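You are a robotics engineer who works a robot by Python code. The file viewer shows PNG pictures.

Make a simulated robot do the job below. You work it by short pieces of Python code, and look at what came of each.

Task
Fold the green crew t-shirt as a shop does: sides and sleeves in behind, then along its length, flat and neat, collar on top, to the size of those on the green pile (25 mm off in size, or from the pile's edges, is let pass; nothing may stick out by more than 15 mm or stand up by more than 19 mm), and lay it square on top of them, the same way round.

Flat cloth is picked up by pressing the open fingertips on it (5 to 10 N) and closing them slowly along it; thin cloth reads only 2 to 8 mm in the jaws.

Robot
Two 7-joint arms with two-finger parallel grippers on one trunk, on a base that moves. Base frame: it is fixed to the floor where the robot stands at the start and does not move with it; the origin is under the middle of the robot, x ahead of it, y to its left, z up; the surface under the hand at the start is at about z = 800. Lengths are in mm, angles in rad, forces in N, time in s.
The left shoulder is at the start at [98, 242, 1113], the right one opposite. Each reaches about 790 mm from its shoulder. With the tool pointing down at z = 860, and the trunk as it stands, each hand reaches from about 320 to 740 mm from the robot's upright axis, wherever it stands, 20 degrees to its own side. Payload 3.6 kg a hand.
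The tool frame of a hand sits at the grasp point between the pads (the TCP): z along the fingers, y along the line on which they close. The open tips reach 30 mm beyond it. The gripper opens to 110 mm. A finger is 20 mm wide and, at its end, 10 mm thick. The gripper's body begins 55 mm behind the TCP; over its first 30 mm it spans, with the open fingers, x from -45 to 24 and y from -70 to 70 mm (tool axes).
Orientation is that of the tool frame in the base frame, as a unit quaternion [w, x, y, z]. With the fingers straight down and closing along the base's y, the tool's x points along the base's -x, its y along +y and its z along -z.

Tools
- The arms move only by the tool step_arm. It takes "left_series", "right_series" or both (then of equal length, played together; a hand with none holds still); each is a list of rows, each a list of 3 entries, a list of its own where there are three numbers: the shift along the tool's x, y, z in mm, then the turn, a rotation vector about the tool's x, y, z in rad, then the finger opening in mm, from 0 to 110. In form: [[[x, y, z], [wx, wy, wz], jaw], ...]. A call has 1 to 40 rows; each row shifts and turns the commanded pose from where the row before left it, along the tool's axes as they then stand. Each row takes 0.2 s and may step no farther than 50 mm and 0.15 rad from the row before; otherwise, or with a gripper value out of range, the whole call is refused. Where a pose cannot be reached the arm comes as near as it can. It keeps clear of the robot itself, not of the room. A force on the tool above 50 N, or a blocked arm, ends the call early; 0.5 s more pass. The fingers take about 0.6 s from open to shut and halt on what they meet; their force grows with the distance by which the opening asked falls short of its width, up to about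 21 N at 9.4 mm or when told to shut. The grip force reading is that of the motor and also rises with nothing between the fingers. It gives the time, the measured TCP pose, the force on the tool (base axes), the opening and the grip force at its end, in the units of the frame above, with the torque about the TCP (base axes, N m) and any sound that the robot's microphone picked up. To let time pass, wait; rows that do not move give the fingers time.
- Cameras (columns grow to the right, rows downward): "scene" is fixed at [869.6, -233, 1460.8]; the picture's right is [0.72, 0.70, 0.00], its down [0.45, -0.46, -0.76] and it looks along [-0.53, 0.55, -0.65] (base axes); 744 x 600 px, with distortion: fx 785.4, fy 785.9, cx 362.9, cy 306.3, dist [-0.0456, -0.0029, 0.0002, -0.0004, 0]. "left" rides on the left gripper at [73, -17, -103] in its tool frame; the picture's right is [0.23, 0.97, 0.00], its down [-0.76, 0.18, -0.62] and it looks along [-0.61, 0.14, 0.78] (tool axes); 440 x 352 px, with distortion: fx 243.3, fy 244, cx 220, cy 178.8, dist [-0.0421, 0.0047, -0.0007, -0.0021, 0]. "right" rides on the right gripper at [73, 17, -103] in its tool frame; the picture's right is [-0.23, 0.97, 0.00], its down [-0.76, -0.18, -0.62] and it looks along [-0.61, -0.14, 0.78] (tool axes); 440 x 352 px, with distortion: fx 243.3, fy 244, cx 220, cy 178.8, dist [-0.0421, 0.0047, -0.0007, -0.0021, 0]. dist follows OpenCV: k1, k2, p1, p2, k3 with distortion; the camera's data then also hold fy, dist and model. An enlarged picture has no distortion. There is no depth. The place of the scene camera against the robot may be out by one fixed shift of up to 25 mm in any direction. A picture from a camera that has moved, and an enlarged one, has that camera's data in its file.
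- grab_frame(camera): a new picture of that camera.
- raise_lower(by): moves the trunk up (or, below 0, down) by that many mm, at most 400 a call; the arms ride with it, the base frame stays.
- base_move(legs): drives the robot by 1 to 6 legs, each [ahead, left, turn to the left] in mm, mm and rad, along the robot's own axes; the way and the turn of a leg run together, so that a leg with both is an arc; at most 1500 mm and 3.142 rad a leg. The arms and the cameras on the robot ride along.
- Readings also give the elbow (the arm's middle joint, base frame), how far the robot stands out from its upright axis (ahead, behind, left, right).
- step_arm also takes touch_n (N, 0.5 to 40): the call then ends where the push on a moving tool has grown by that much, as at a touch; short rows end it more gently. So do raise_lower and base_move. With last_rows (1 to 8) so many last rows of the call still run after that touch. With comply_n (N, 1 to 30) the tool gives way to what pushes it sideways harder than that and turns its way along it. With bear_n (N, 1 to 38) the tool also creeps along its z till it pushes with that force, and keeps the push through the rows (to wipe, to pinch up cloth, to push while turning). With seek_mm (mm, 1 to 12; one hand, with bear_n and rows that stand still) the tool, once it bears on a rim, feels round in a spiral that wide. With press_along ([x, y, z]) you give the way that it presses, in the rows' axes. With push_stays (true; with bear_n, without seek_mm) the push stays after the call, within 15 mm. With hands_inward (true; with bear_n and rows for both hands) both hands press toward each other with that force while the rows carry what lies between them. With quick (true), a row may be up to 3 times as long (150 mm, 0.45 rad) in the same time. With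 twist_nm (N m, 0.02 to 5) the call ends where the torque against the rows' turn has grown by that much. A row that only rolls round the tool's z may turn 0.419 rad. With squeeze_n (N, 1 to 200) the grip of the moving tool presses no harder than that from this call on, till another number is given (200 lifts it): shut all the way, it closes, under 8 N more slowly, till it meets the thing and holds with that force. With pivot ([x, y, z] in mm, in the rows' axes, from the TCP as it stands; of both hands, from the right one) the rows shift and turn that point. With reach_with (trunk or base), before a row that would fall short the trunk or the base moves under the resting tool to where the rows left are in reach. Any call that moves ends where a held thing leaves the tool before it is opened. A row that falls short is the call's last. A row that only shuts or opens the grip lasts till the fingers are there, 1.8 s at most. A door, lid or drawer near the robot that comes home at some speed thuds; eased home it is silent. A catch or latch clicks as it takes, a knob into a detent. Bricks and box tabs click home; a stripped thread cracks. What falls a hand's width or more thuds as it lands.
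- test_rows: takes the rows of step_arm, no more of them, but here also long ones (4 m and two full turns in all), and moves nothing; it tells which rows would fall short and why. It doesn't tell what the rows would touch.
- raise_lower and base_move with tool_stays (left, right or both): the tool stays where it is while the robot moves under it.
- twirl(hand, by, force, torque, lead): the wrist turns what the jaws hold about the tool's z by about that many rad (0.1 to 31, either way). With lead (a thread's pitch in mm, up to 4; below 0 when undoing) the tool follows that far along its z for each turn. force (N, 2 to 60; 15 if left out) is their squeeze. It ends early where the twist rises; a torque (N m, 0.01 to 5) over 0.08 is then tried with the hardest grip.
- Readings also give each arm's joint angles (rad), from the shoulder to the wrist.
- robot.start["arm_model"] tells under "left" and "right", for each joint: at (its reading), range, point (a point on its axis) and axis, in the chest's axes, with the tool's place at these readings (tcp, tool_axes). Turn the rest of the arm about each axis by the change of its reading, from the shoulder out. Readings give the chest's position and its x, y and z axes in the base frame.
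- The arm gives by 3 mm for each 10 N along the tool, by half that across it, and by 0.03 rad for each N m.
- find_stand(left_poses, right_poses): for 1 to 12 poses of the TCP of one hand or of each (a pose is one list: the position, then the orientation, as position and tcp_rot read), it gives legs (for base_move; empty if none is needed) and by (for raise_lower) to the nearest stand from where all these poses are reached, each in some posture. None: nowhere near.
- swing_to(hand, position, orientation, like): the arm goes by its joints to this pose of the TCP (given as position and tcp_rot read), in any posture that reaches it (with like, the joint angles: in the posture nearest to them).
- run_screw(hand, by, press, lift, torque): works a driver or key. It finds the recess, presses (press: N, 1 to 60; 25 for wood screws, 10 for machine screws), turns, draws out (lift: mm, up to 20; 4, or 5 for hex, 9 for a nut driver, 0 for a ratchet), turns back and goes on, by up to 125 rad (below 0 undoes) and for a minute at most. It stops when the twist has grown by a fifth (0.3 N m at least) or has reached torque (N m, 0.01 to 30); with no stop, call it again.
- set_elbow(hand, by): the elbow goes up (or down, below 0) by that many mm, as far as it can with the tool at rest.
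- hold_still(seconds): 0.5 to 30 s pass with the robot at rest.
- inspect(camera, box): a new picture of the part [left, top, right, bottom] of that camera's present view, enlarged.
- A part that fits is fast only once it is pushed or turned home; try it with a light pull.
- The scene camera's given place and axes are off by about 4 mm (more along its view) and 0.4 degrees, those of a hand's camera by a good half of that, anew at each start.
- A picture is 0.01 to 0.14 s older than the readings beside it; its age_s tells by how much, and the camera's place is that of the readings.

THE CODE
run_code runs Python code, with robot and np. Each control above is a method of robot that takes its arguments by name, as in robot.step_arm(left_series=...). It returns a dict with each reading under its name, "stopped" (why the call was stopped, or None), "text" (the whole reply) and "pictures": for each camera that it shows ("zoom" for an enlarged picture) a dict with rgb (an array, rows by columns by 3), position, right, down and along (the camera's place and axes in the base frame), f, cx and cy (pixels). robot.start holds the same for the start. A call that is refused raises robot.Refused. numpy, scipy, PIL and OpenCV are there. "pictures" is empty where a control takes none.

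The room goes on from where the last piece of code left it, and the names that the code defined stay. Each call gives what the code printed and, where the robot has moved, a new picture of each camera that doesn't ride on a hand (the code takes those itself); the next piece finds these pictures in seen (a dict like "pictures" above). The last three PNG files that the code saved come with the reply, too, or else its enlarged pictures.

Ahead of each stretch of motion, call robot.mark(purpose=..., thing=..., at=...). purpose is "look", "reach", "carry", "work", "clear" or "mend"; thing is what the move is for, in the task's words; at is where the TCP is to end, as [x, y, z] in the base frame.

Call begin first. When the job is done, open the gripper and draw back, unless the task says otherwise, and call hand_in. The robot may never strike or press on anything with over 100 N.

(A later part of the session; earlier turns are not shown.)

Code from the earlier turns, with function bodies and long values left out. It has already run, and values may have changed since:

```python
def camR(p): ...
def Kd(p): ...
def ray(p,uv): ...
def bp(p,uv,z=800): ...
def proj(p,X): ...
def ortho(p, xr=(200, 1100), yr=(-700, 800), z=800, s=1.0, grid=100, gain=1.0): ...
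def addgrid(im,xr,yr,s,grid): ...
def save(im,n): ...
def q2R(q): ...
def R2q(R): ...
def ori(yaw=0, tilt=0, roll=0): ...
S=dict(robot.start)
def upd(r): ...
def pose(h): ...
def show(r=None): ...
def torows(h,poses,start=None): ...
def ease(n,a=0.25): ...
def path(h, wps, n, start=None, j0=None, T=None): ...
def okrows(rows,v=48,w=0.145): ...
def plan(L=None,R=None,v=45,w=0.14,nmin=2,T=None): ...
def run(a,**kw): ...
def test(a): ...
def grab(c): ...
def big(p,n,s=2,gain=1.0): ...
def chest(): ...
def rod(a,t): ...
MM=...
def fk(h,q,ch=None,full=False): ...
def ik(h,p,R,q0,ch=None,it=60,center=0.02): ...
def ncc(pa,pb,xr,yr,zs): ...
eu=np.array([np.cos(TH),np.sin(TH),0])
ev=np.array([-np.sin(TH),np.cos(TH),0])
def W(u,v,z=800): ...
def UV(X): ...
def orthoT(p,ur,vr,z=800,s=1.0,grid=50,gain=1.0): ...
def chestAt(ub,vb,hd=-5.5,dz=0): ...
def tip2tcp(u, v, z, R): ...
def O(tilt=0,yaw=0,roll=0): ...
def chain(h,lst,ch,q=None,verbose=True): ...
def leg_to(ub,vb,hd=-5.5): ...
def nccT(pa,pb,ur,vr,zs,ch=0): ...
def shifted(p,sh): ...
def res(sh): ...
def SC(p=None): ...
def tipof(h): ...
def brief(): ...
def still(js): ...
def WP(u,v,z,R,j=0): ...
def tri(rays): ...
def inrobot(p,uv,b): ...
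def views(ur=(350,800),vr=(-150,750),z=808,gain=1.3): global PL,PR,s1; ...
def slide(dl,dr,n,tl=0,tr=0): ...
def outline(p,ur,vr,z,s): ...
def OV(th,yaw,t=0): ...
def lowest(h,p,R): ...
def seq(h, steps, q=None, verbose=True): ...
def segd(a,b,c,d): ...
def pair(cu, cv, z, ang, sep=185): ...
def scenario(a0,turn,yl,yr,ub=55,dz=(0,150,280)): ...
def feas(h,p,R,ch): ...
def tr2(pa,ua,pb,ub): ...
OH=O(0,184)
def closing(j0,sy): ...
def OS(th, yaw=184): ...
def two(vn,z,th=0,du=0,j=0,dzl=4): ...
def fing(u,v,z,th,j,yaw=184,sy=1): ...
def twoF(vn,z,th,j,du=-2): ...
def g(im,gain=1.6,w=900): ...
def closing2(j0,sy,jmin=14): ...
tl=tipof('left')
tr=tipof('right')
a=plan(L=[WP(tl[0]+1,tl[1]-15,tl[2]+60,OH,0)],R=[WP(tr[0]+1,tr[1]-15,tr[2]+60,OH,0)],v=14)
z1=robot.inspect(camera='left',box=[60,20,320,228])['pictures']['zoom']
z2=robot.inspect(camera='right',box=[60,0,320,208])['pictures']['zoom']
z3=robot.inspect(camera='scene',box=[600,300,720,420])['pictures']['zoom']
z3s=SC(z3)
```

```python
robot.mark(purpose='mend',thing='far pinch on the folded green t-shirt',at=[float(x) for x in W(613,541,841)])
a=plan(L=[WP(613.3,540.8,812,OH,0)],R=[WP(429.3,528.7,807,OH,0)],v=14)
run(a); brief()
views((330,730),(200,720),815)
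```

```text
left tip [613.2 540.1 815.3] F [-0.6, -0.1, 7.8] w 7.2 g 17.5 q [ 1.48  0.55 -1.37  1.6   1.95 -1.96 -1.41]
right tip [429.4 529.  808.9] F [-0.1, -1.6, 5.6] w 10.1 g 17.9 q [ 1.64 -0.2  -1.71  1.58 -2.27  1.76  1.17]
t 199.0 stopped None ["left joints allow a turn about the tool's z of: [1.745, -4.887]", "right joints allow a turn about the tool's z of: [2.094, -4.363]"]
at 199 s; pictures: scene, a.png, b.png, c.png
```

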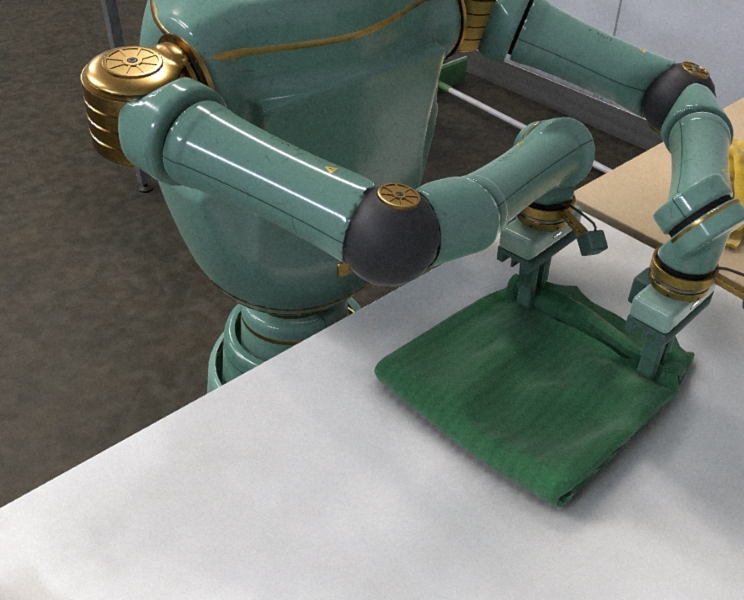

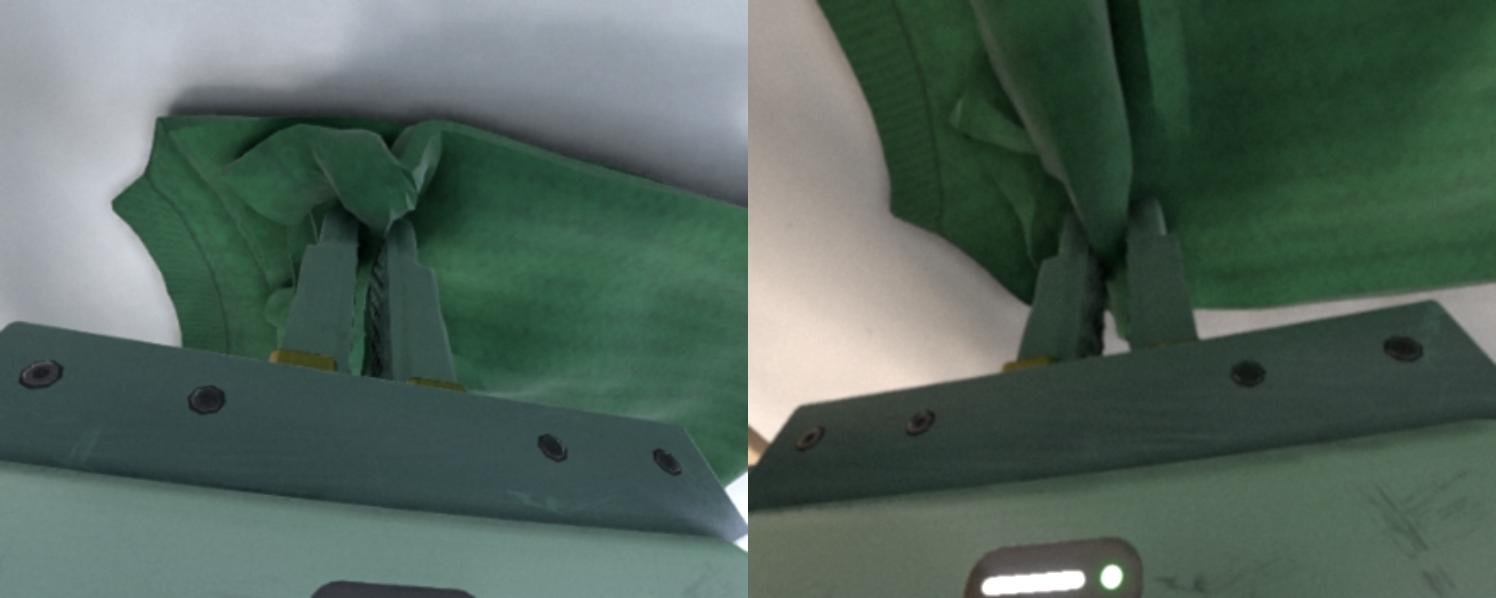

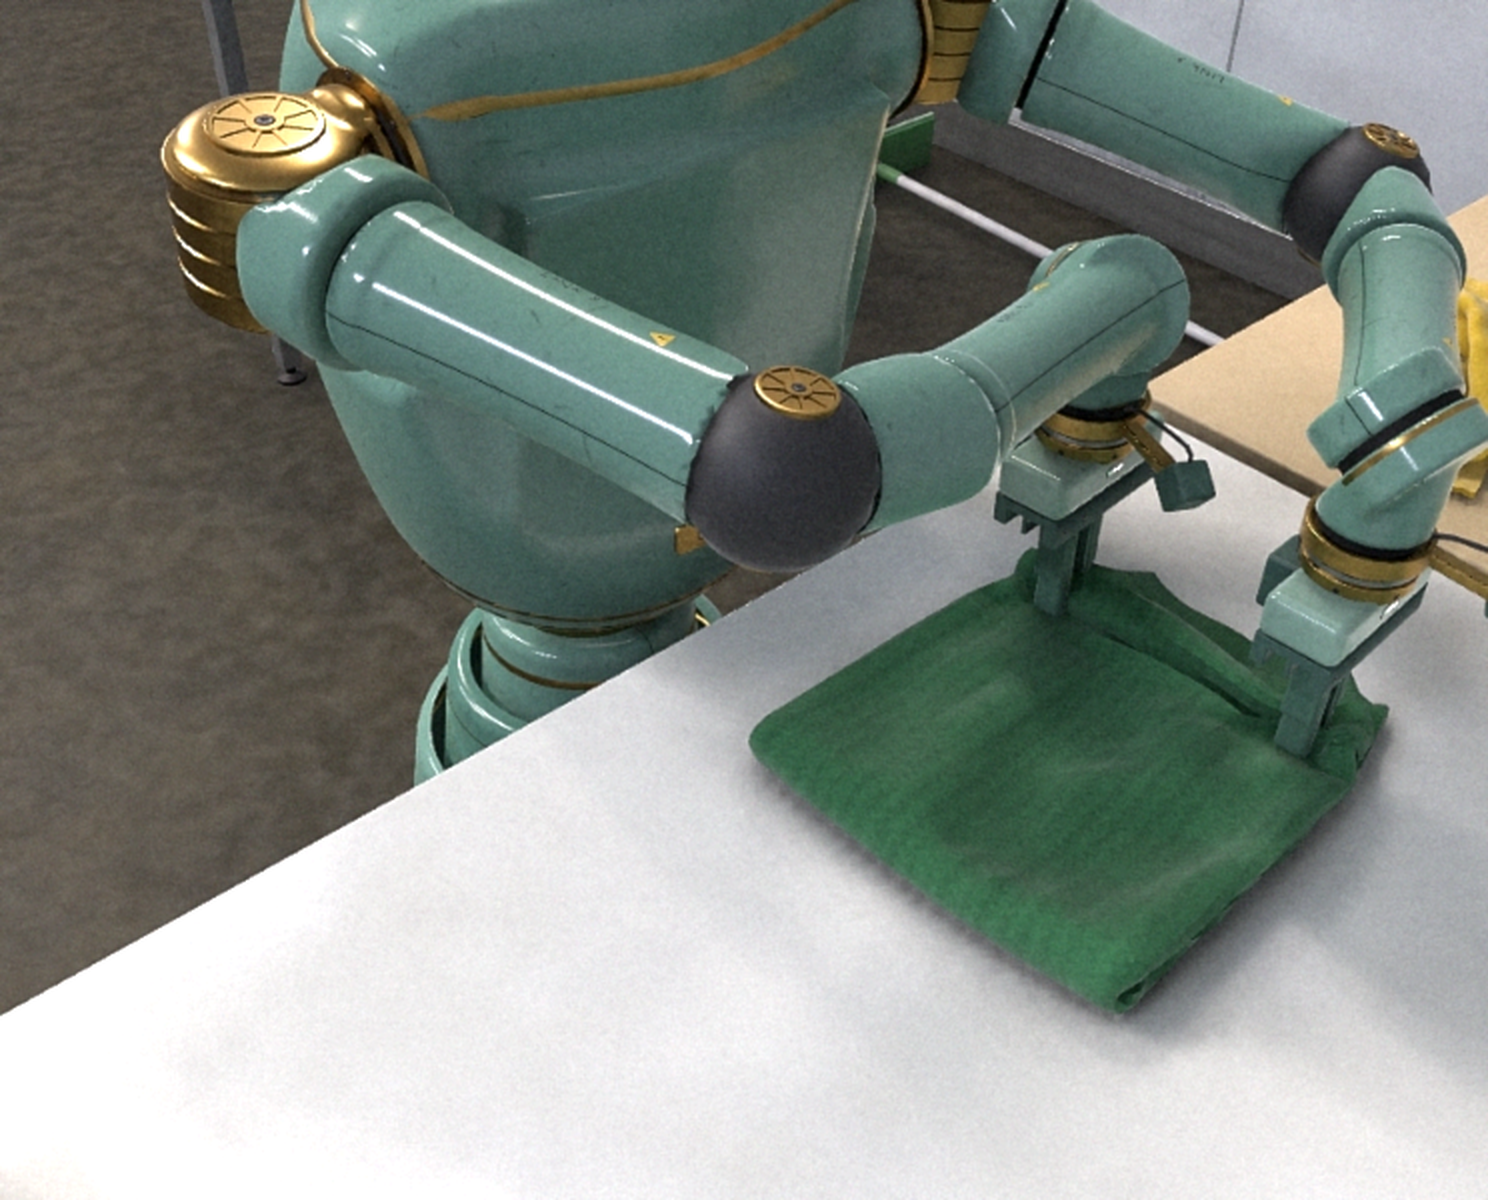

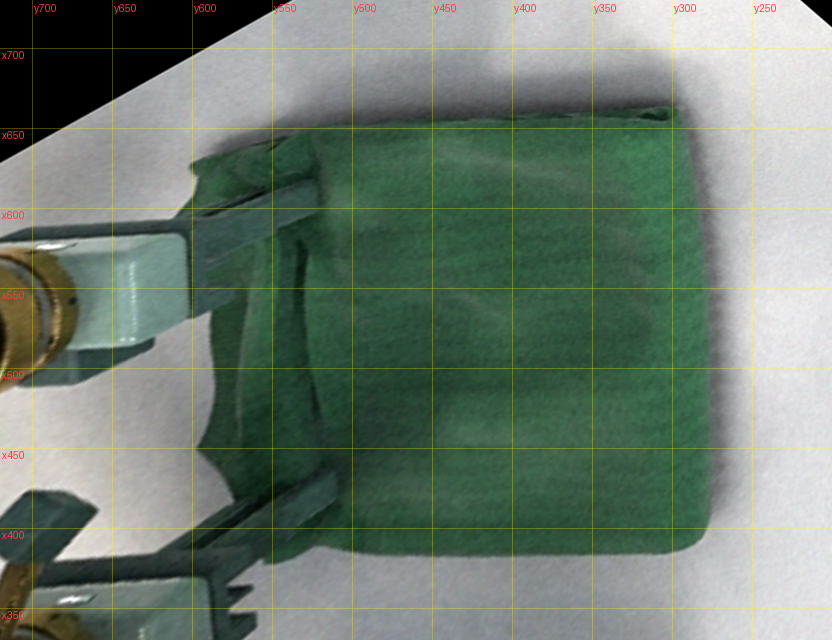

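```python
brief()
PL=grab('left');PR=grab('right')
for nm,p,px in [('far collar tip',PL,(112,204)),('far shoulder',PL,(158,117)),('band/shoulder far',PL,(146,173)),('near collar tip',PR,(891-748,212)),('near band',PR,(940-748,234)),('near shoulder seam',PR,(1030-748,302))]:
    print(nm,UV(bp(p,[(px[0]/1.7,px[1]/1.7)],806)[0]))
z1=robot.inspect(camera='left',box=[50,40,290,232])['pictures']['zoom']
z2=robot.inspect(camera='right',box=[60,20,300,212])['pictures']['zoom']
z3=robot.inspect(camera='scene',box=[480,240,720,420])['pictures']['zoom']
save(np.hstack([g(z1['rgb']),g(z2['rgb'],1.9)]),'a.png'); save(g(z3['rgb'],1.5,1300),'b.png')
save(np.hstack([orthoT(PL,(380,680),(480,680),808,3,25,1.5),orthoT(PR,(380,680),(480,680),804,3,25,1.7)]),'c.png')
```

```text
left tip [613.2 540.1 815.3] F [-0.6, -0.1, 7.8] w 7.2 g 17.5 q [ 1.48  0.55 -1.37  1.6   1.95 -1.96 -1.41]
right tip [429.4 529.  808.9] F [-0.1, -1.6, 5.6] w 10.1 g 17.9 q [ 1.64 -0.2  -1.71  1.58 -2.27  1.76  1.17]
t 199.0 stopped None ["left joints allow a turn about the tool's z of: [1.745, -4.887]", "right joints allow a turn about the tool's z of: [2.094, -4.363]"]
far collar tip [593.3 636.6 806. ]
far shoulder [630.2 619.4 806. ]
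band/shoulder far [609.3 623.8 806. ]
near collar tip [451.6 610.1 806. ]
near band [440.2 596.1 806. ]
near shoulder seam [403.8 572.2 806. ]
at 199 s; pictures: a.png, b.png, c.png
```

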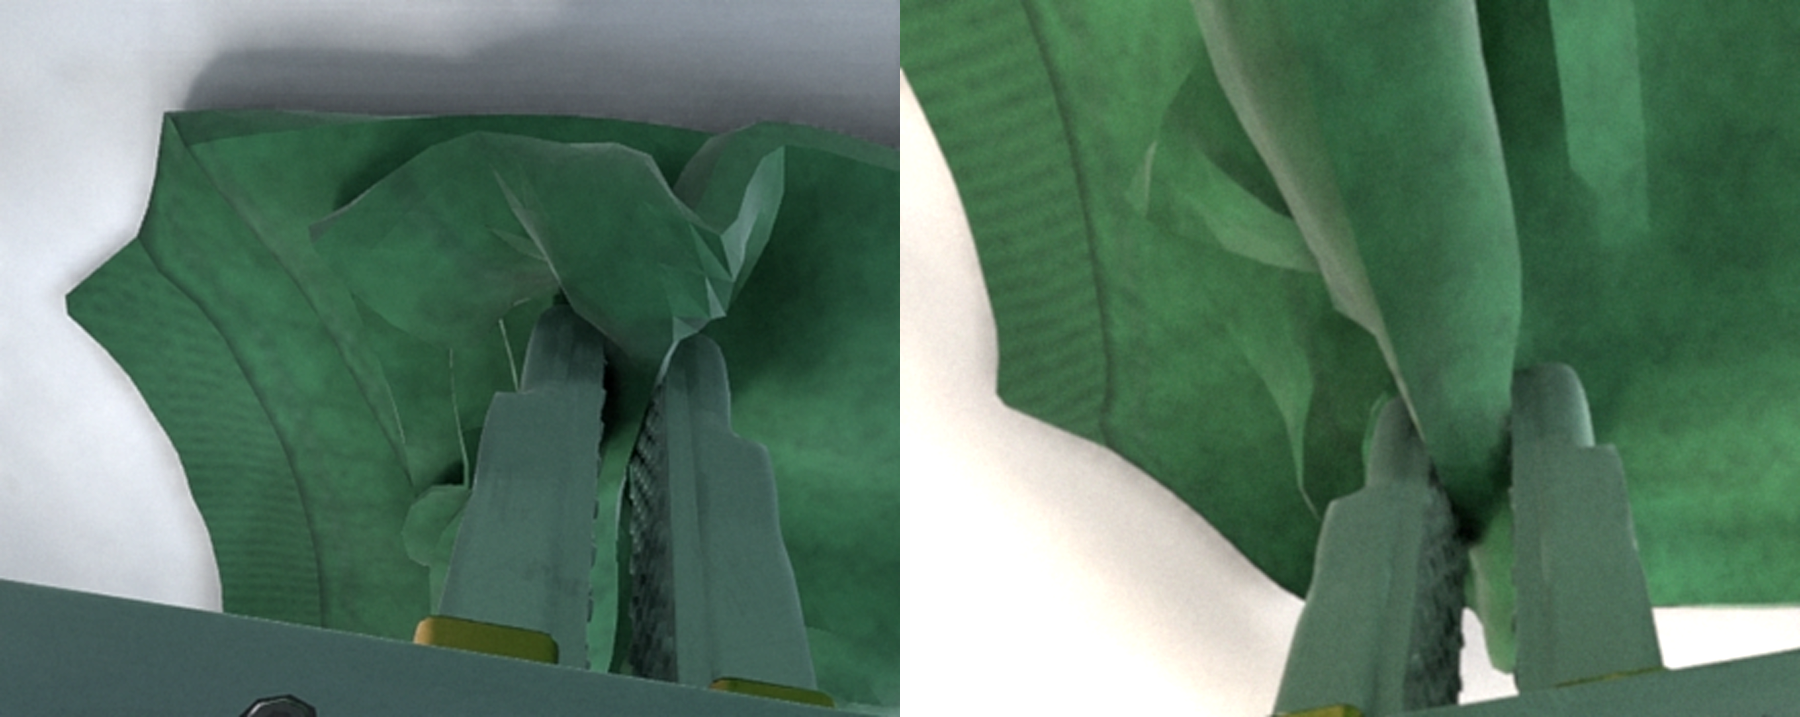

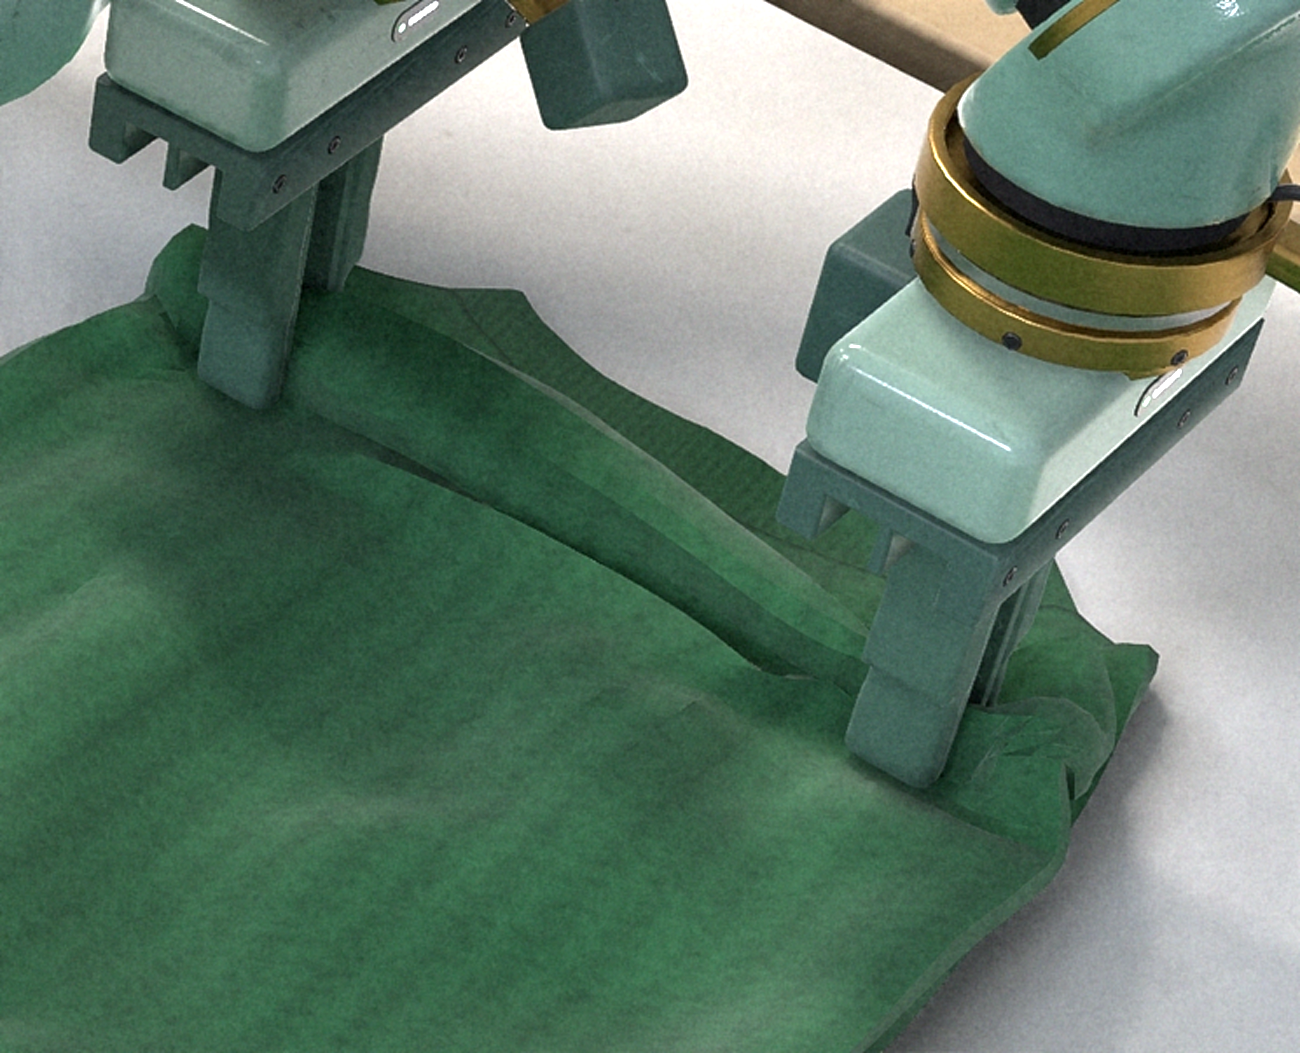

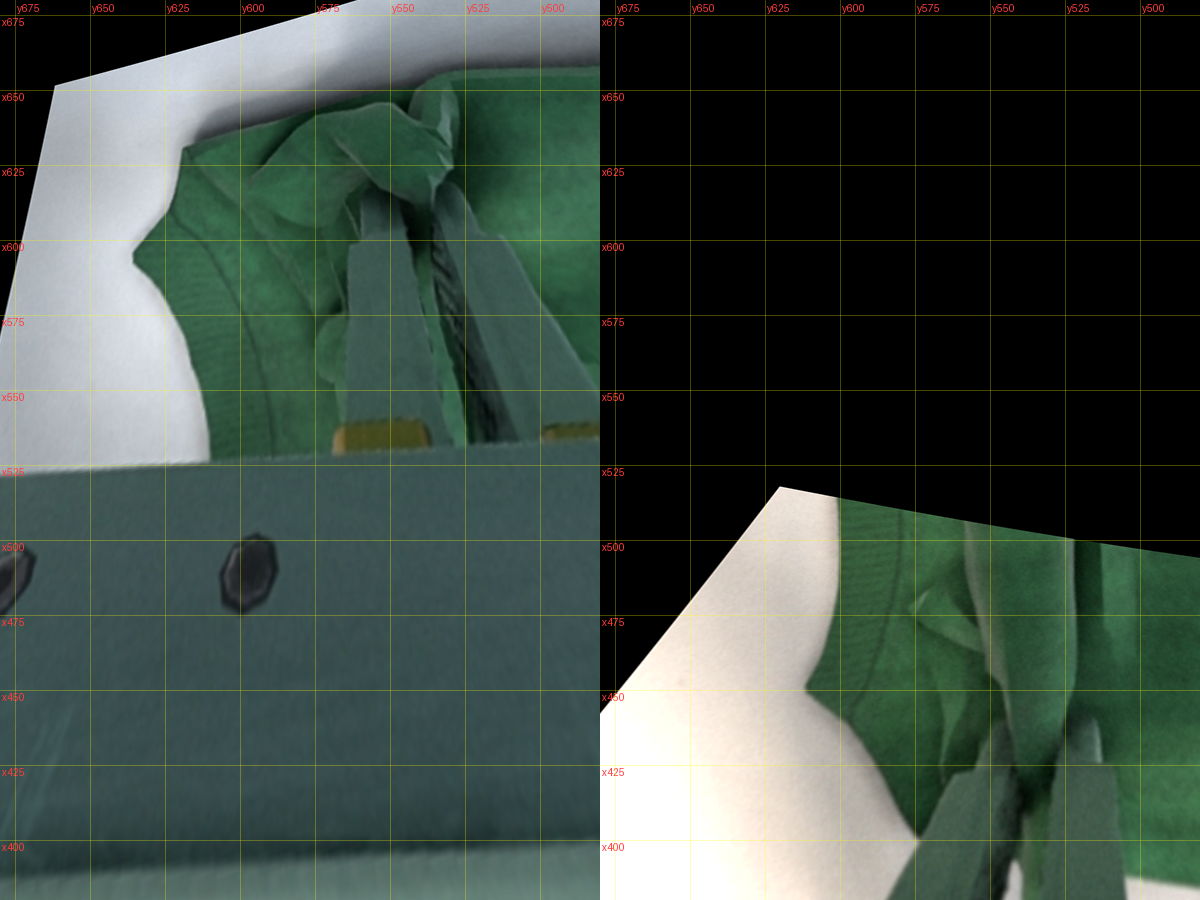

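```python
print({k:v for k,v in S.items() if 'torque' in k})
ax=eu*np.cos(np.radians(4))+ev*np.sin(np.radians(4)); al=-eu*np.sin(np.radians(4))+ev*np.cos(np.radians(4))
def inner(h):
    p,R=pose(h); return p+R.apply([0,S[h+'_width']/2+1.0+5,30])   # centre of the inner (-v) fingertip
def poseI(P,j,th):
    R=OS(th); return (P-R.apply([0,j/2+5,30]),R,j)
IL=inner('left'); IR=inner('right'); print(UV(IL),UV(IR))
for jl,jr,th in [(84,76,0),(84,76,-3.3),(40,40,-5.7),(14,14,-11)]:
    a=dict(left_series=torows('left',[poseI(IL,jl,th)]),right_series=torows('right',[poseI(IR,jr,th)]))
    print(jl,th); test(a)
print(MM['right']['rg'])
```

```text
{'left_ft_torque': [-0.04, 0.11, -0.02], 'right_ft_torque': [-0.02, -0.05, -0.02]}
[613.9 530.6 815.3] [430.3 517.9 808.9]
84 0
every row is in reach
84 -3.3
every row is in reach
40 -5.7
every row is in reach
14 -11
every row is in reach
[[-1.15192  2.96706]
 [-0.40143  2.56563]
 [-2.56563  2.56563]
 [ 0.03491  2.51327]
 [-2.86234  2.86234]
 [-2.86234  2.86234]
 [-3.00197  3.00197]]
at 199 s; pictures: scene
```

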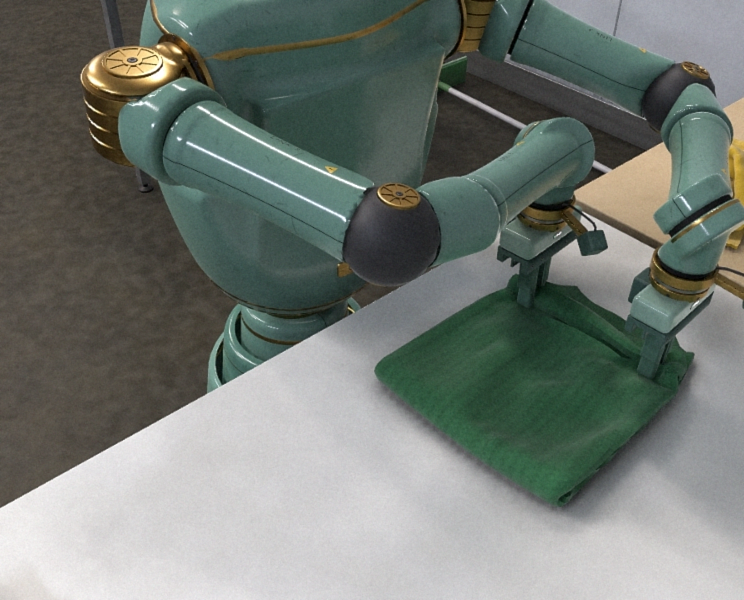

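```python
def opening(j0,j1,n,sy=1):
    rows=[];prev=j0
    for j in np.linspace(j0,j1,n+1)[1:]:
        rows.append([[0,float(-sy*(j-prev)/2),0],[0,0,0],float(j)]); prev=j
    return rows
robot.mark(purpose='mend',thing='open end of the folded green t-shirt: stroke the hem flat and take a wider pinch',at=[float(x) for x in W(611,577,841)])
run(dict(left_series=opening(9,84,12),right_series=opening(12,76,12)),bear_n=4); brief()
print({k:v for k,v in S.items() if 'torque' in k})
def zooms(b1=[50,40,290,232],b2=[60,20,300,212],b3=[480,240,720,420],ur=(380,680),vr=(480,680),zl=808,zr=804):
    global z1,z2,z3,PL,PR
    PL=grab('left');PR=grab('right')
    z1=robot.inspect(camera='left',box=b1)['pictures']['zoom']
    z2=robot.inspect(camera='right',box=b2)['pictures']['zoom']
    save(np.hstack([g(z1['rgb']),g(z2['rgb'],1.9)]),'a.png')
    if b3:
        z3=robot.inspect(camera='scene',box=b3)['pictures']['zoom']; save(g(z3['rgb'],1.5,1300),'b.png')
    save(np.hstack([orthoT(PL,ur,vr,zl,3,25,1.5),orthoT(PR,ur,vr,zr,3,25,1.7)]),'c.png')
zooms([60,40,330,256],[60,20,330,236])
```

```text
left tip [611.4 577.  811.1] F [-0.2, -0.9, 2.2] w 84.0 g 0.5 q [ 1.46  0.64 -1.35  1.63  1.95 -1.96 -1.48]
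right tip [427.1 560.7 804.9] F [0.3, -1.2, 2.0] w 76.6 g 0.3 q [ 1.63 -0.31 -1.71  1.43 -2.25  1.76  1.14]
t 201.9 stopped None ["left joints allow a turn about the tool's z of: [1.571, -4.887]", "right joints allow a turn about the tool's z of: [2.094, -4.189]"]
{'left_ft_torque': [-0.08, -0.01, -0.02], 'right_ft_torque': [-0.04, 0.0, 0.0]}
at 202 s; pictures: scene, a.png, b.png, c.png
```

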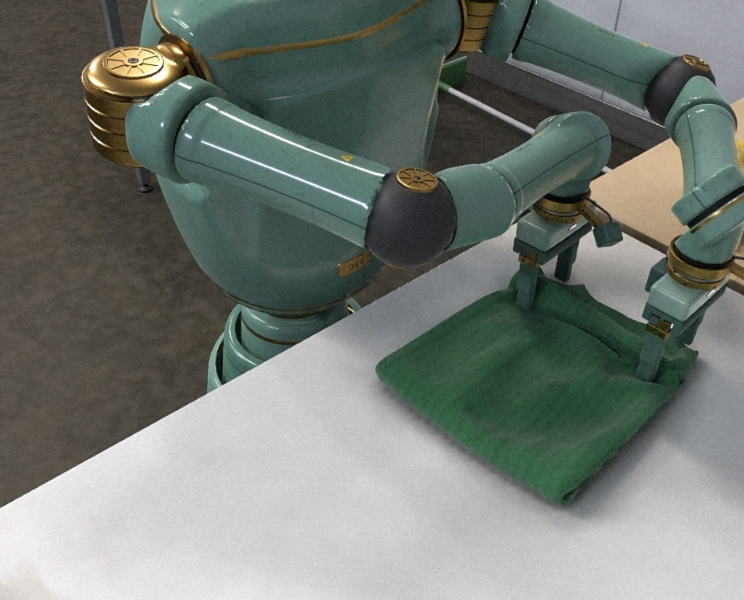

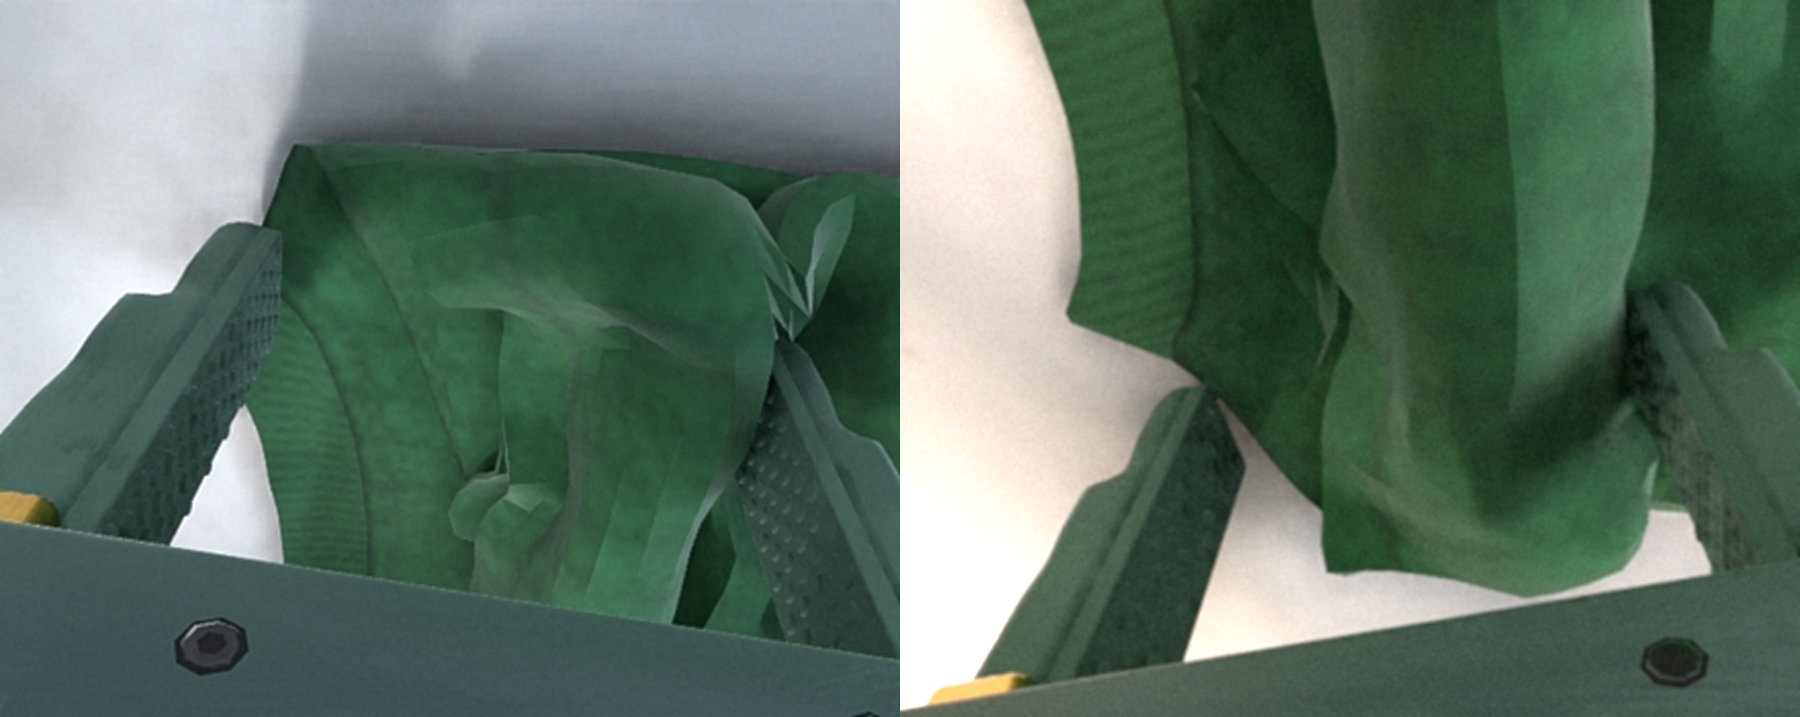

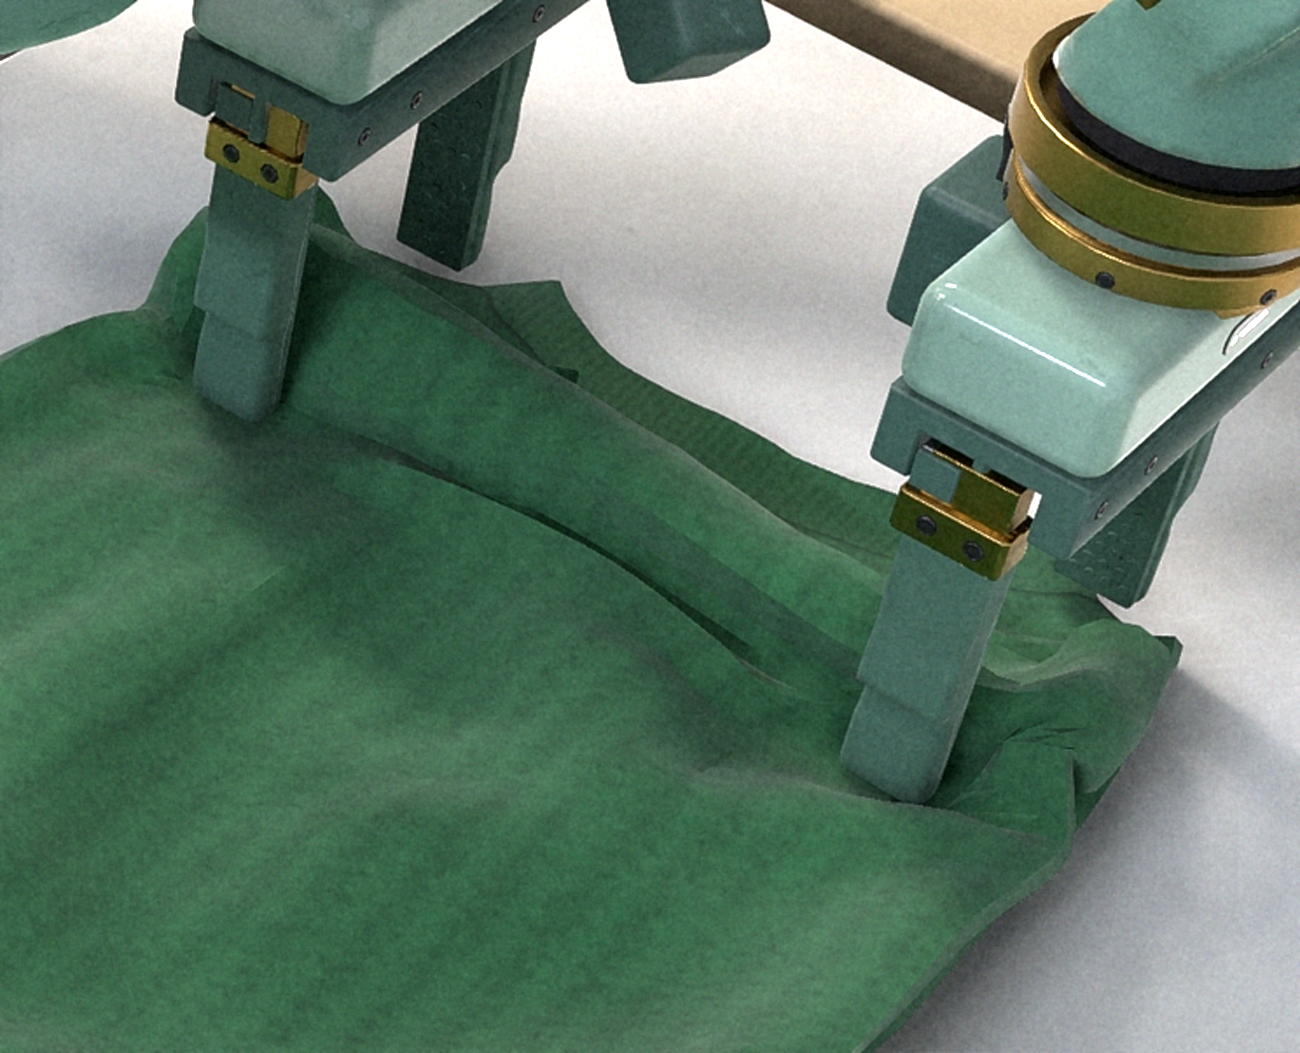

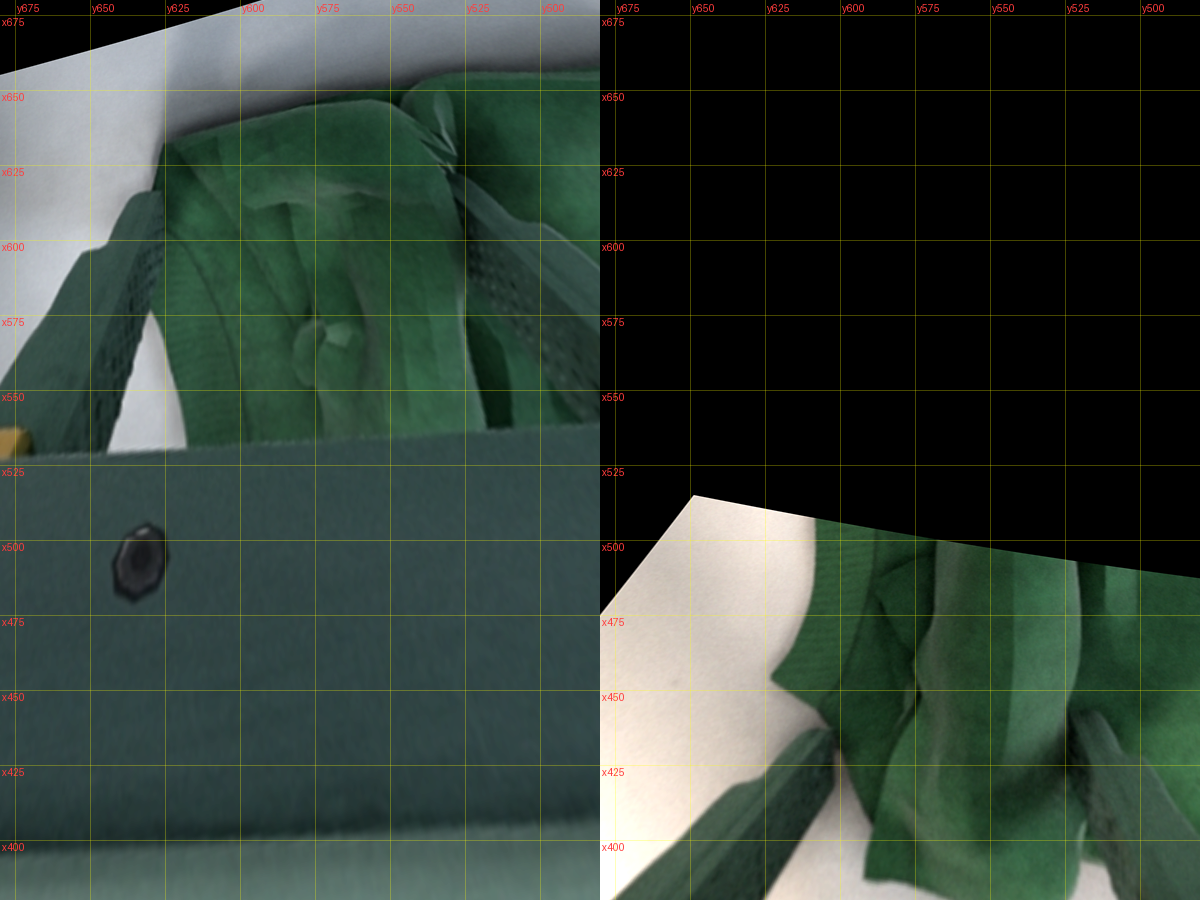

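```python
def inner(h,j=None):
    p,R=pose(h); j=S[h+'_width'] if j is None else j
    return p+R.apply([0,j/2+5,30])
IL=inner('left'); IR=inner('right'); print(UV(IL),UV(IR))
thf=lambda j,d: -np.degrees(np.arcsin(d/(j+10)))
Lw=[poseI(IL,j,th) for j,th in [(81,0),(78,-0.8),(78,-2.2),(78,thf(78,5.5))]]
Rw=[poseI(IR,j,th) for j,th in [(70,0),(65,-0.6),(65,-2.1),(65,thf(65,4.5))]]
a=dict(left_series=torows('left',Lw)+still([78]*6),right_series=torows('right',Rw)+still([65]*6))
run(a,bear_n=9); brief()
def split():
    for h in ['left','right']:
        F=np.array(S[h+'_ft_force']); T=np.array(S[h+'_ft_torque']); L=(S[h+'_width']/2+5)/1000
        p,R=pose(h); M=(T-np.cross(R.apply([0,0,0.030]),F))@ax
        print(h,'outer %.1f inner %.1f'%((F[2]+M/L)/2,(F[2]-M/L)/2),'inner tip',UV(inner(h)),'outer tip',UV(p+R.apply([0,-L*1000,30])))
split()
zooms([60,40,330,256],[60,20,330,236])
```

```text
[614.1 530.1 811.3] [430.1 517.5 805.2]
left tip [610.6 575.  806.5] F [-0.2, 0.3, 9.0] w 77.8 g 0.1 q [ 1.41  0.66 -1.31  1.65  1.91 -1.89 -1.52]
right tip [427.1 555.8 801.6] F [0.2, 2.0, 8.5] w 64.3 g 0.1 q [ 1.64 -0.34 -1.74  1.4  -2.24  1.79  1.12]
t 204.1 stopped None ["left joints allow a turn about the tool's z of: [1.571, -4.712]", "right joints allow a turn about the tool's z of: [2.094, -4.189]"]
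left outer 3.7 inner 5.3 inner tip [613.9 531.3 809.3] outer tip [607.6 618.7 803.7]
right outer 0.4 inner 8.1 inner tip [429.8 518.8 803.6] outer tip [424.3 592.8 799.6]
at 204 s; pictures: scene, a.png, b.png, c.png
```

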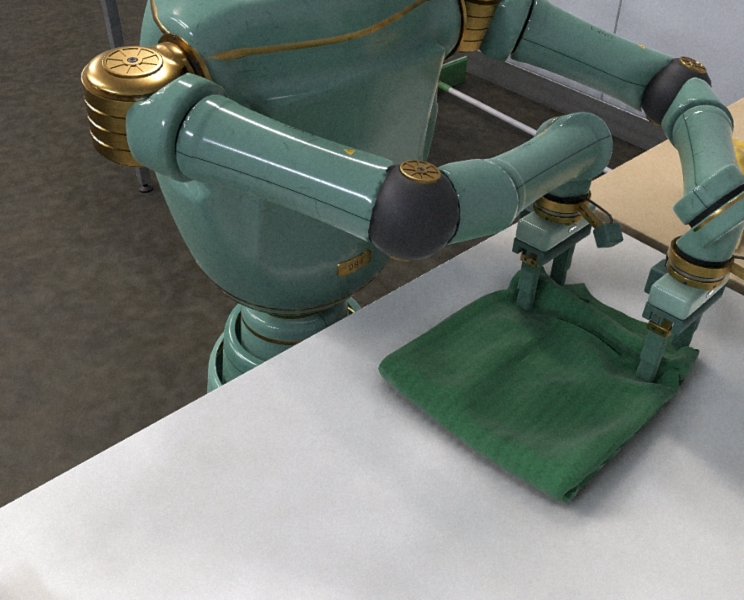

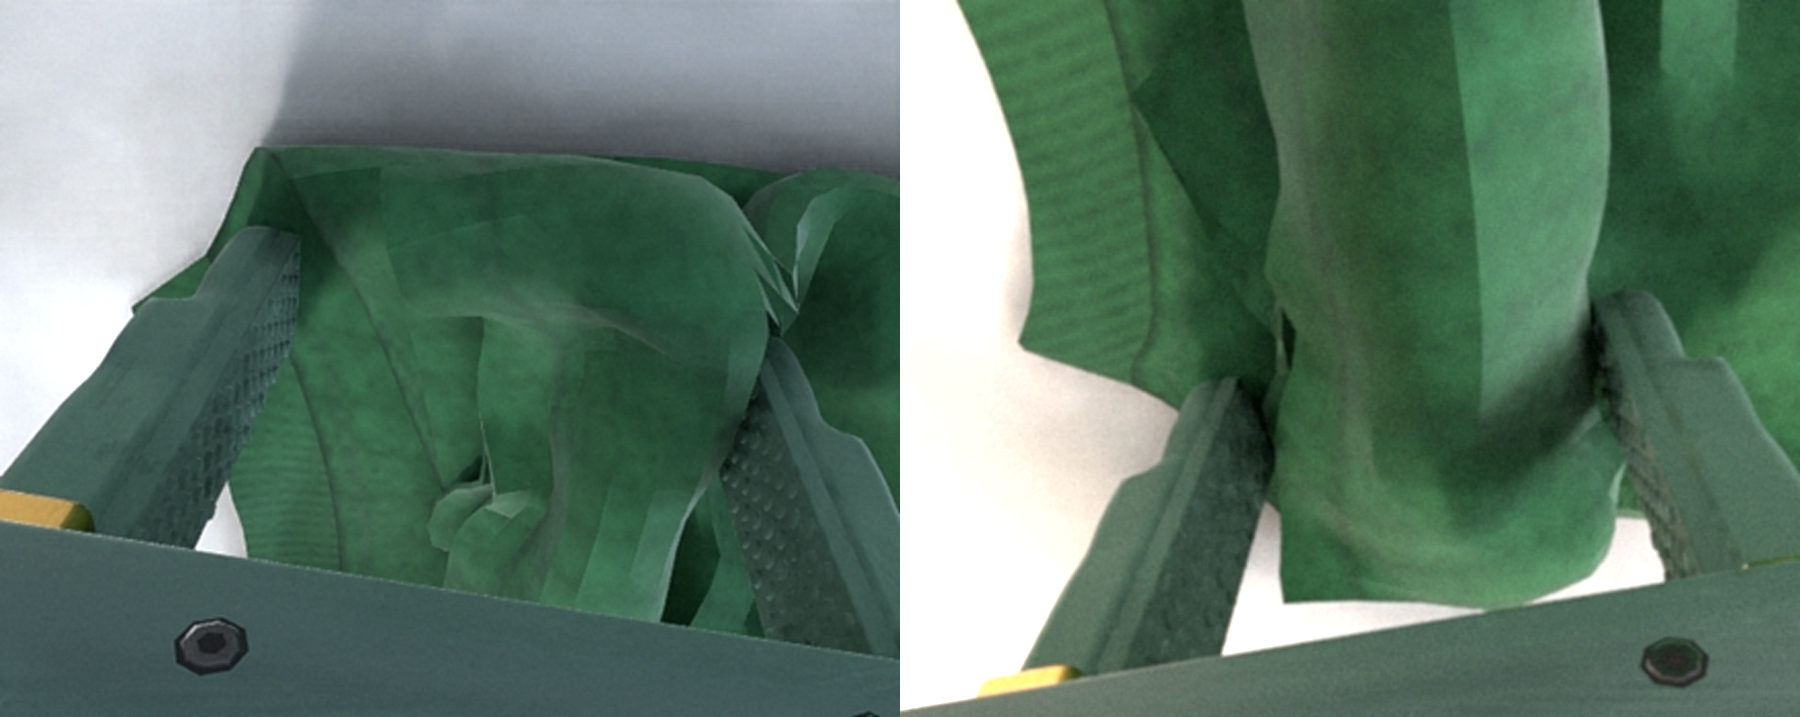

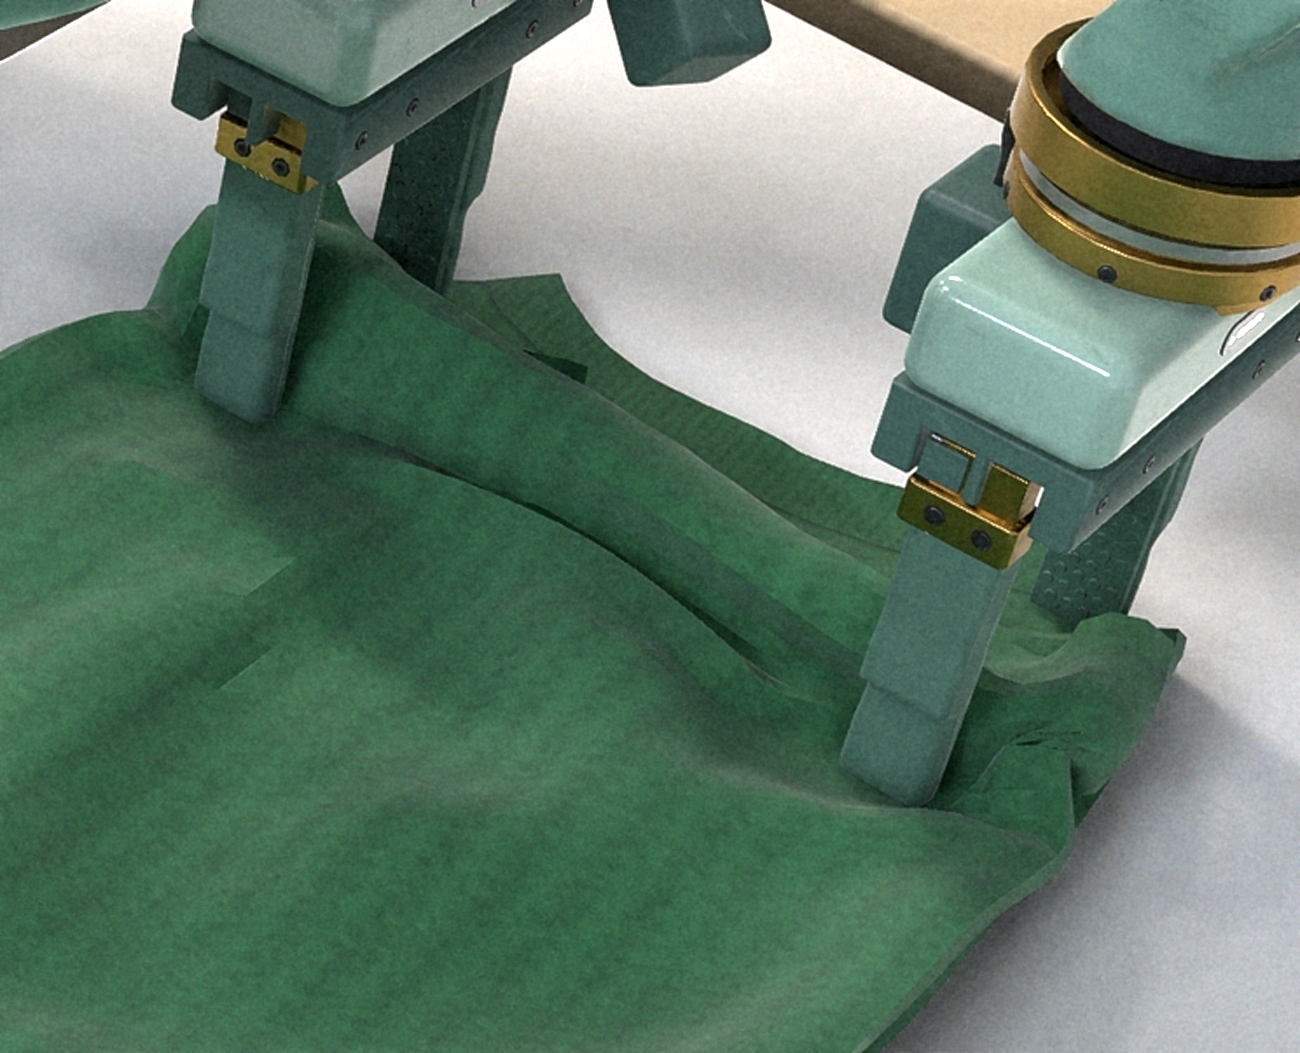

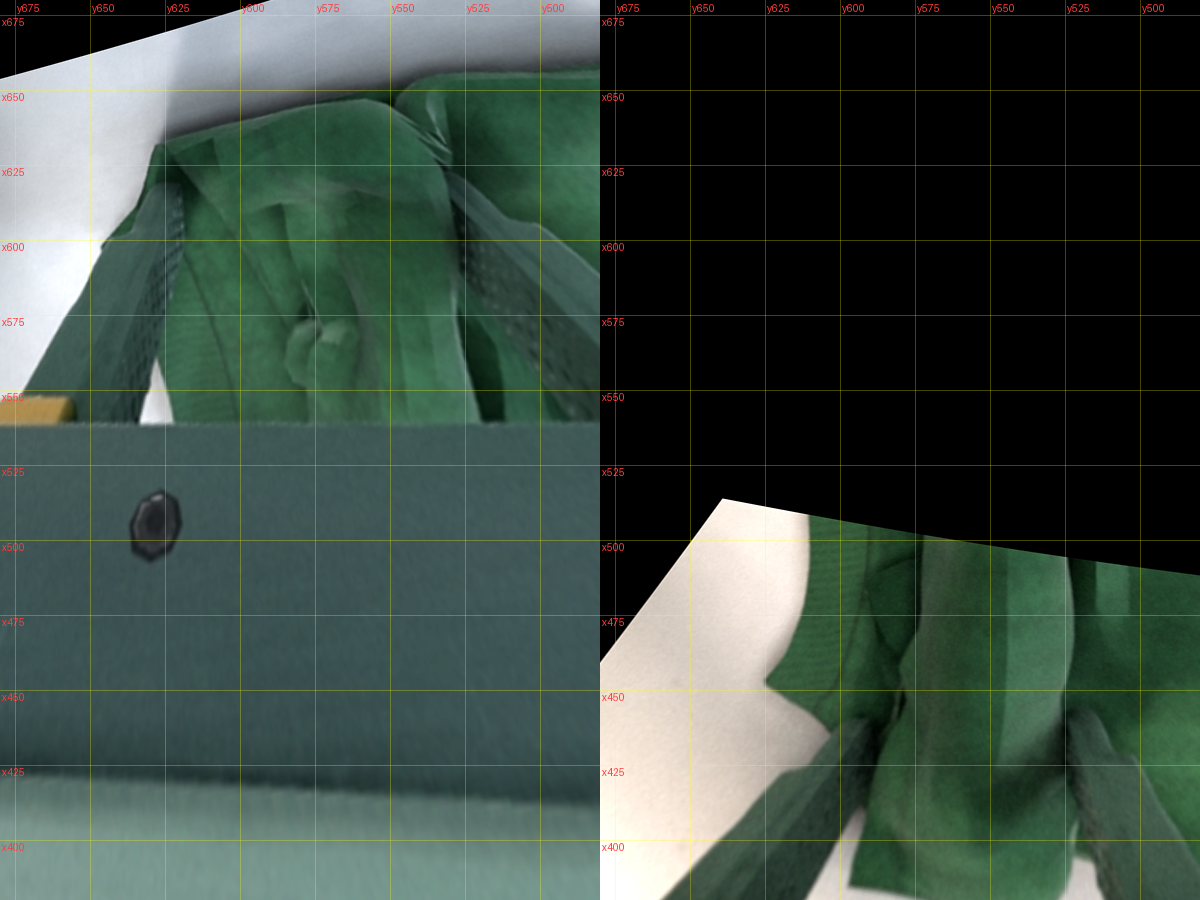

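```python
IL=inner('left'); IR=inner('right')
up=np.array([0,0,1.0])
Lw=[poseI(IL+0.4*up,78,thf(78,6.4))]
Rw=[poseI(IR+0.9*up,65,thf(65,6.3))]
a=dict(left_series=torows('left',Lw)+still([78]*4),right_series=torows('right',Rw)+still([65]*4))
run(a,bear_n=9.5); brief(); split()
```

```text
left tip [610.8 575.  806.6] F [-0.6, 0.0, 9.4] w 77.8 g 0.0 q [ 1.41  0.67 -1.31  1.64  1.92 -1.88 -1.53]
right tip [427.1 555.8 801.1] F [0.5, 0.0, 9.2] w 64.3 g 0.1 q [ 1.65 -0.36 -1.75  1.37 -2.23  1.81  1.11]
t 205.2 stopped None ["left joints allow a turn about the tool's z of: [1.571, -4.712]", "right joints allow a turn about the tool's z of: [2.094, -4.189]"]
left outer 5.6 inner 3.8 inner tip [613.9 531.3 809.6] outer tip [607.6 618.7 803.5]
right outer 3.8 inner 5.4 inner tip [429.6 518.9 804.1] outer tip [424.7 592.8 798.1]
at 205 s; pictures: scene
```

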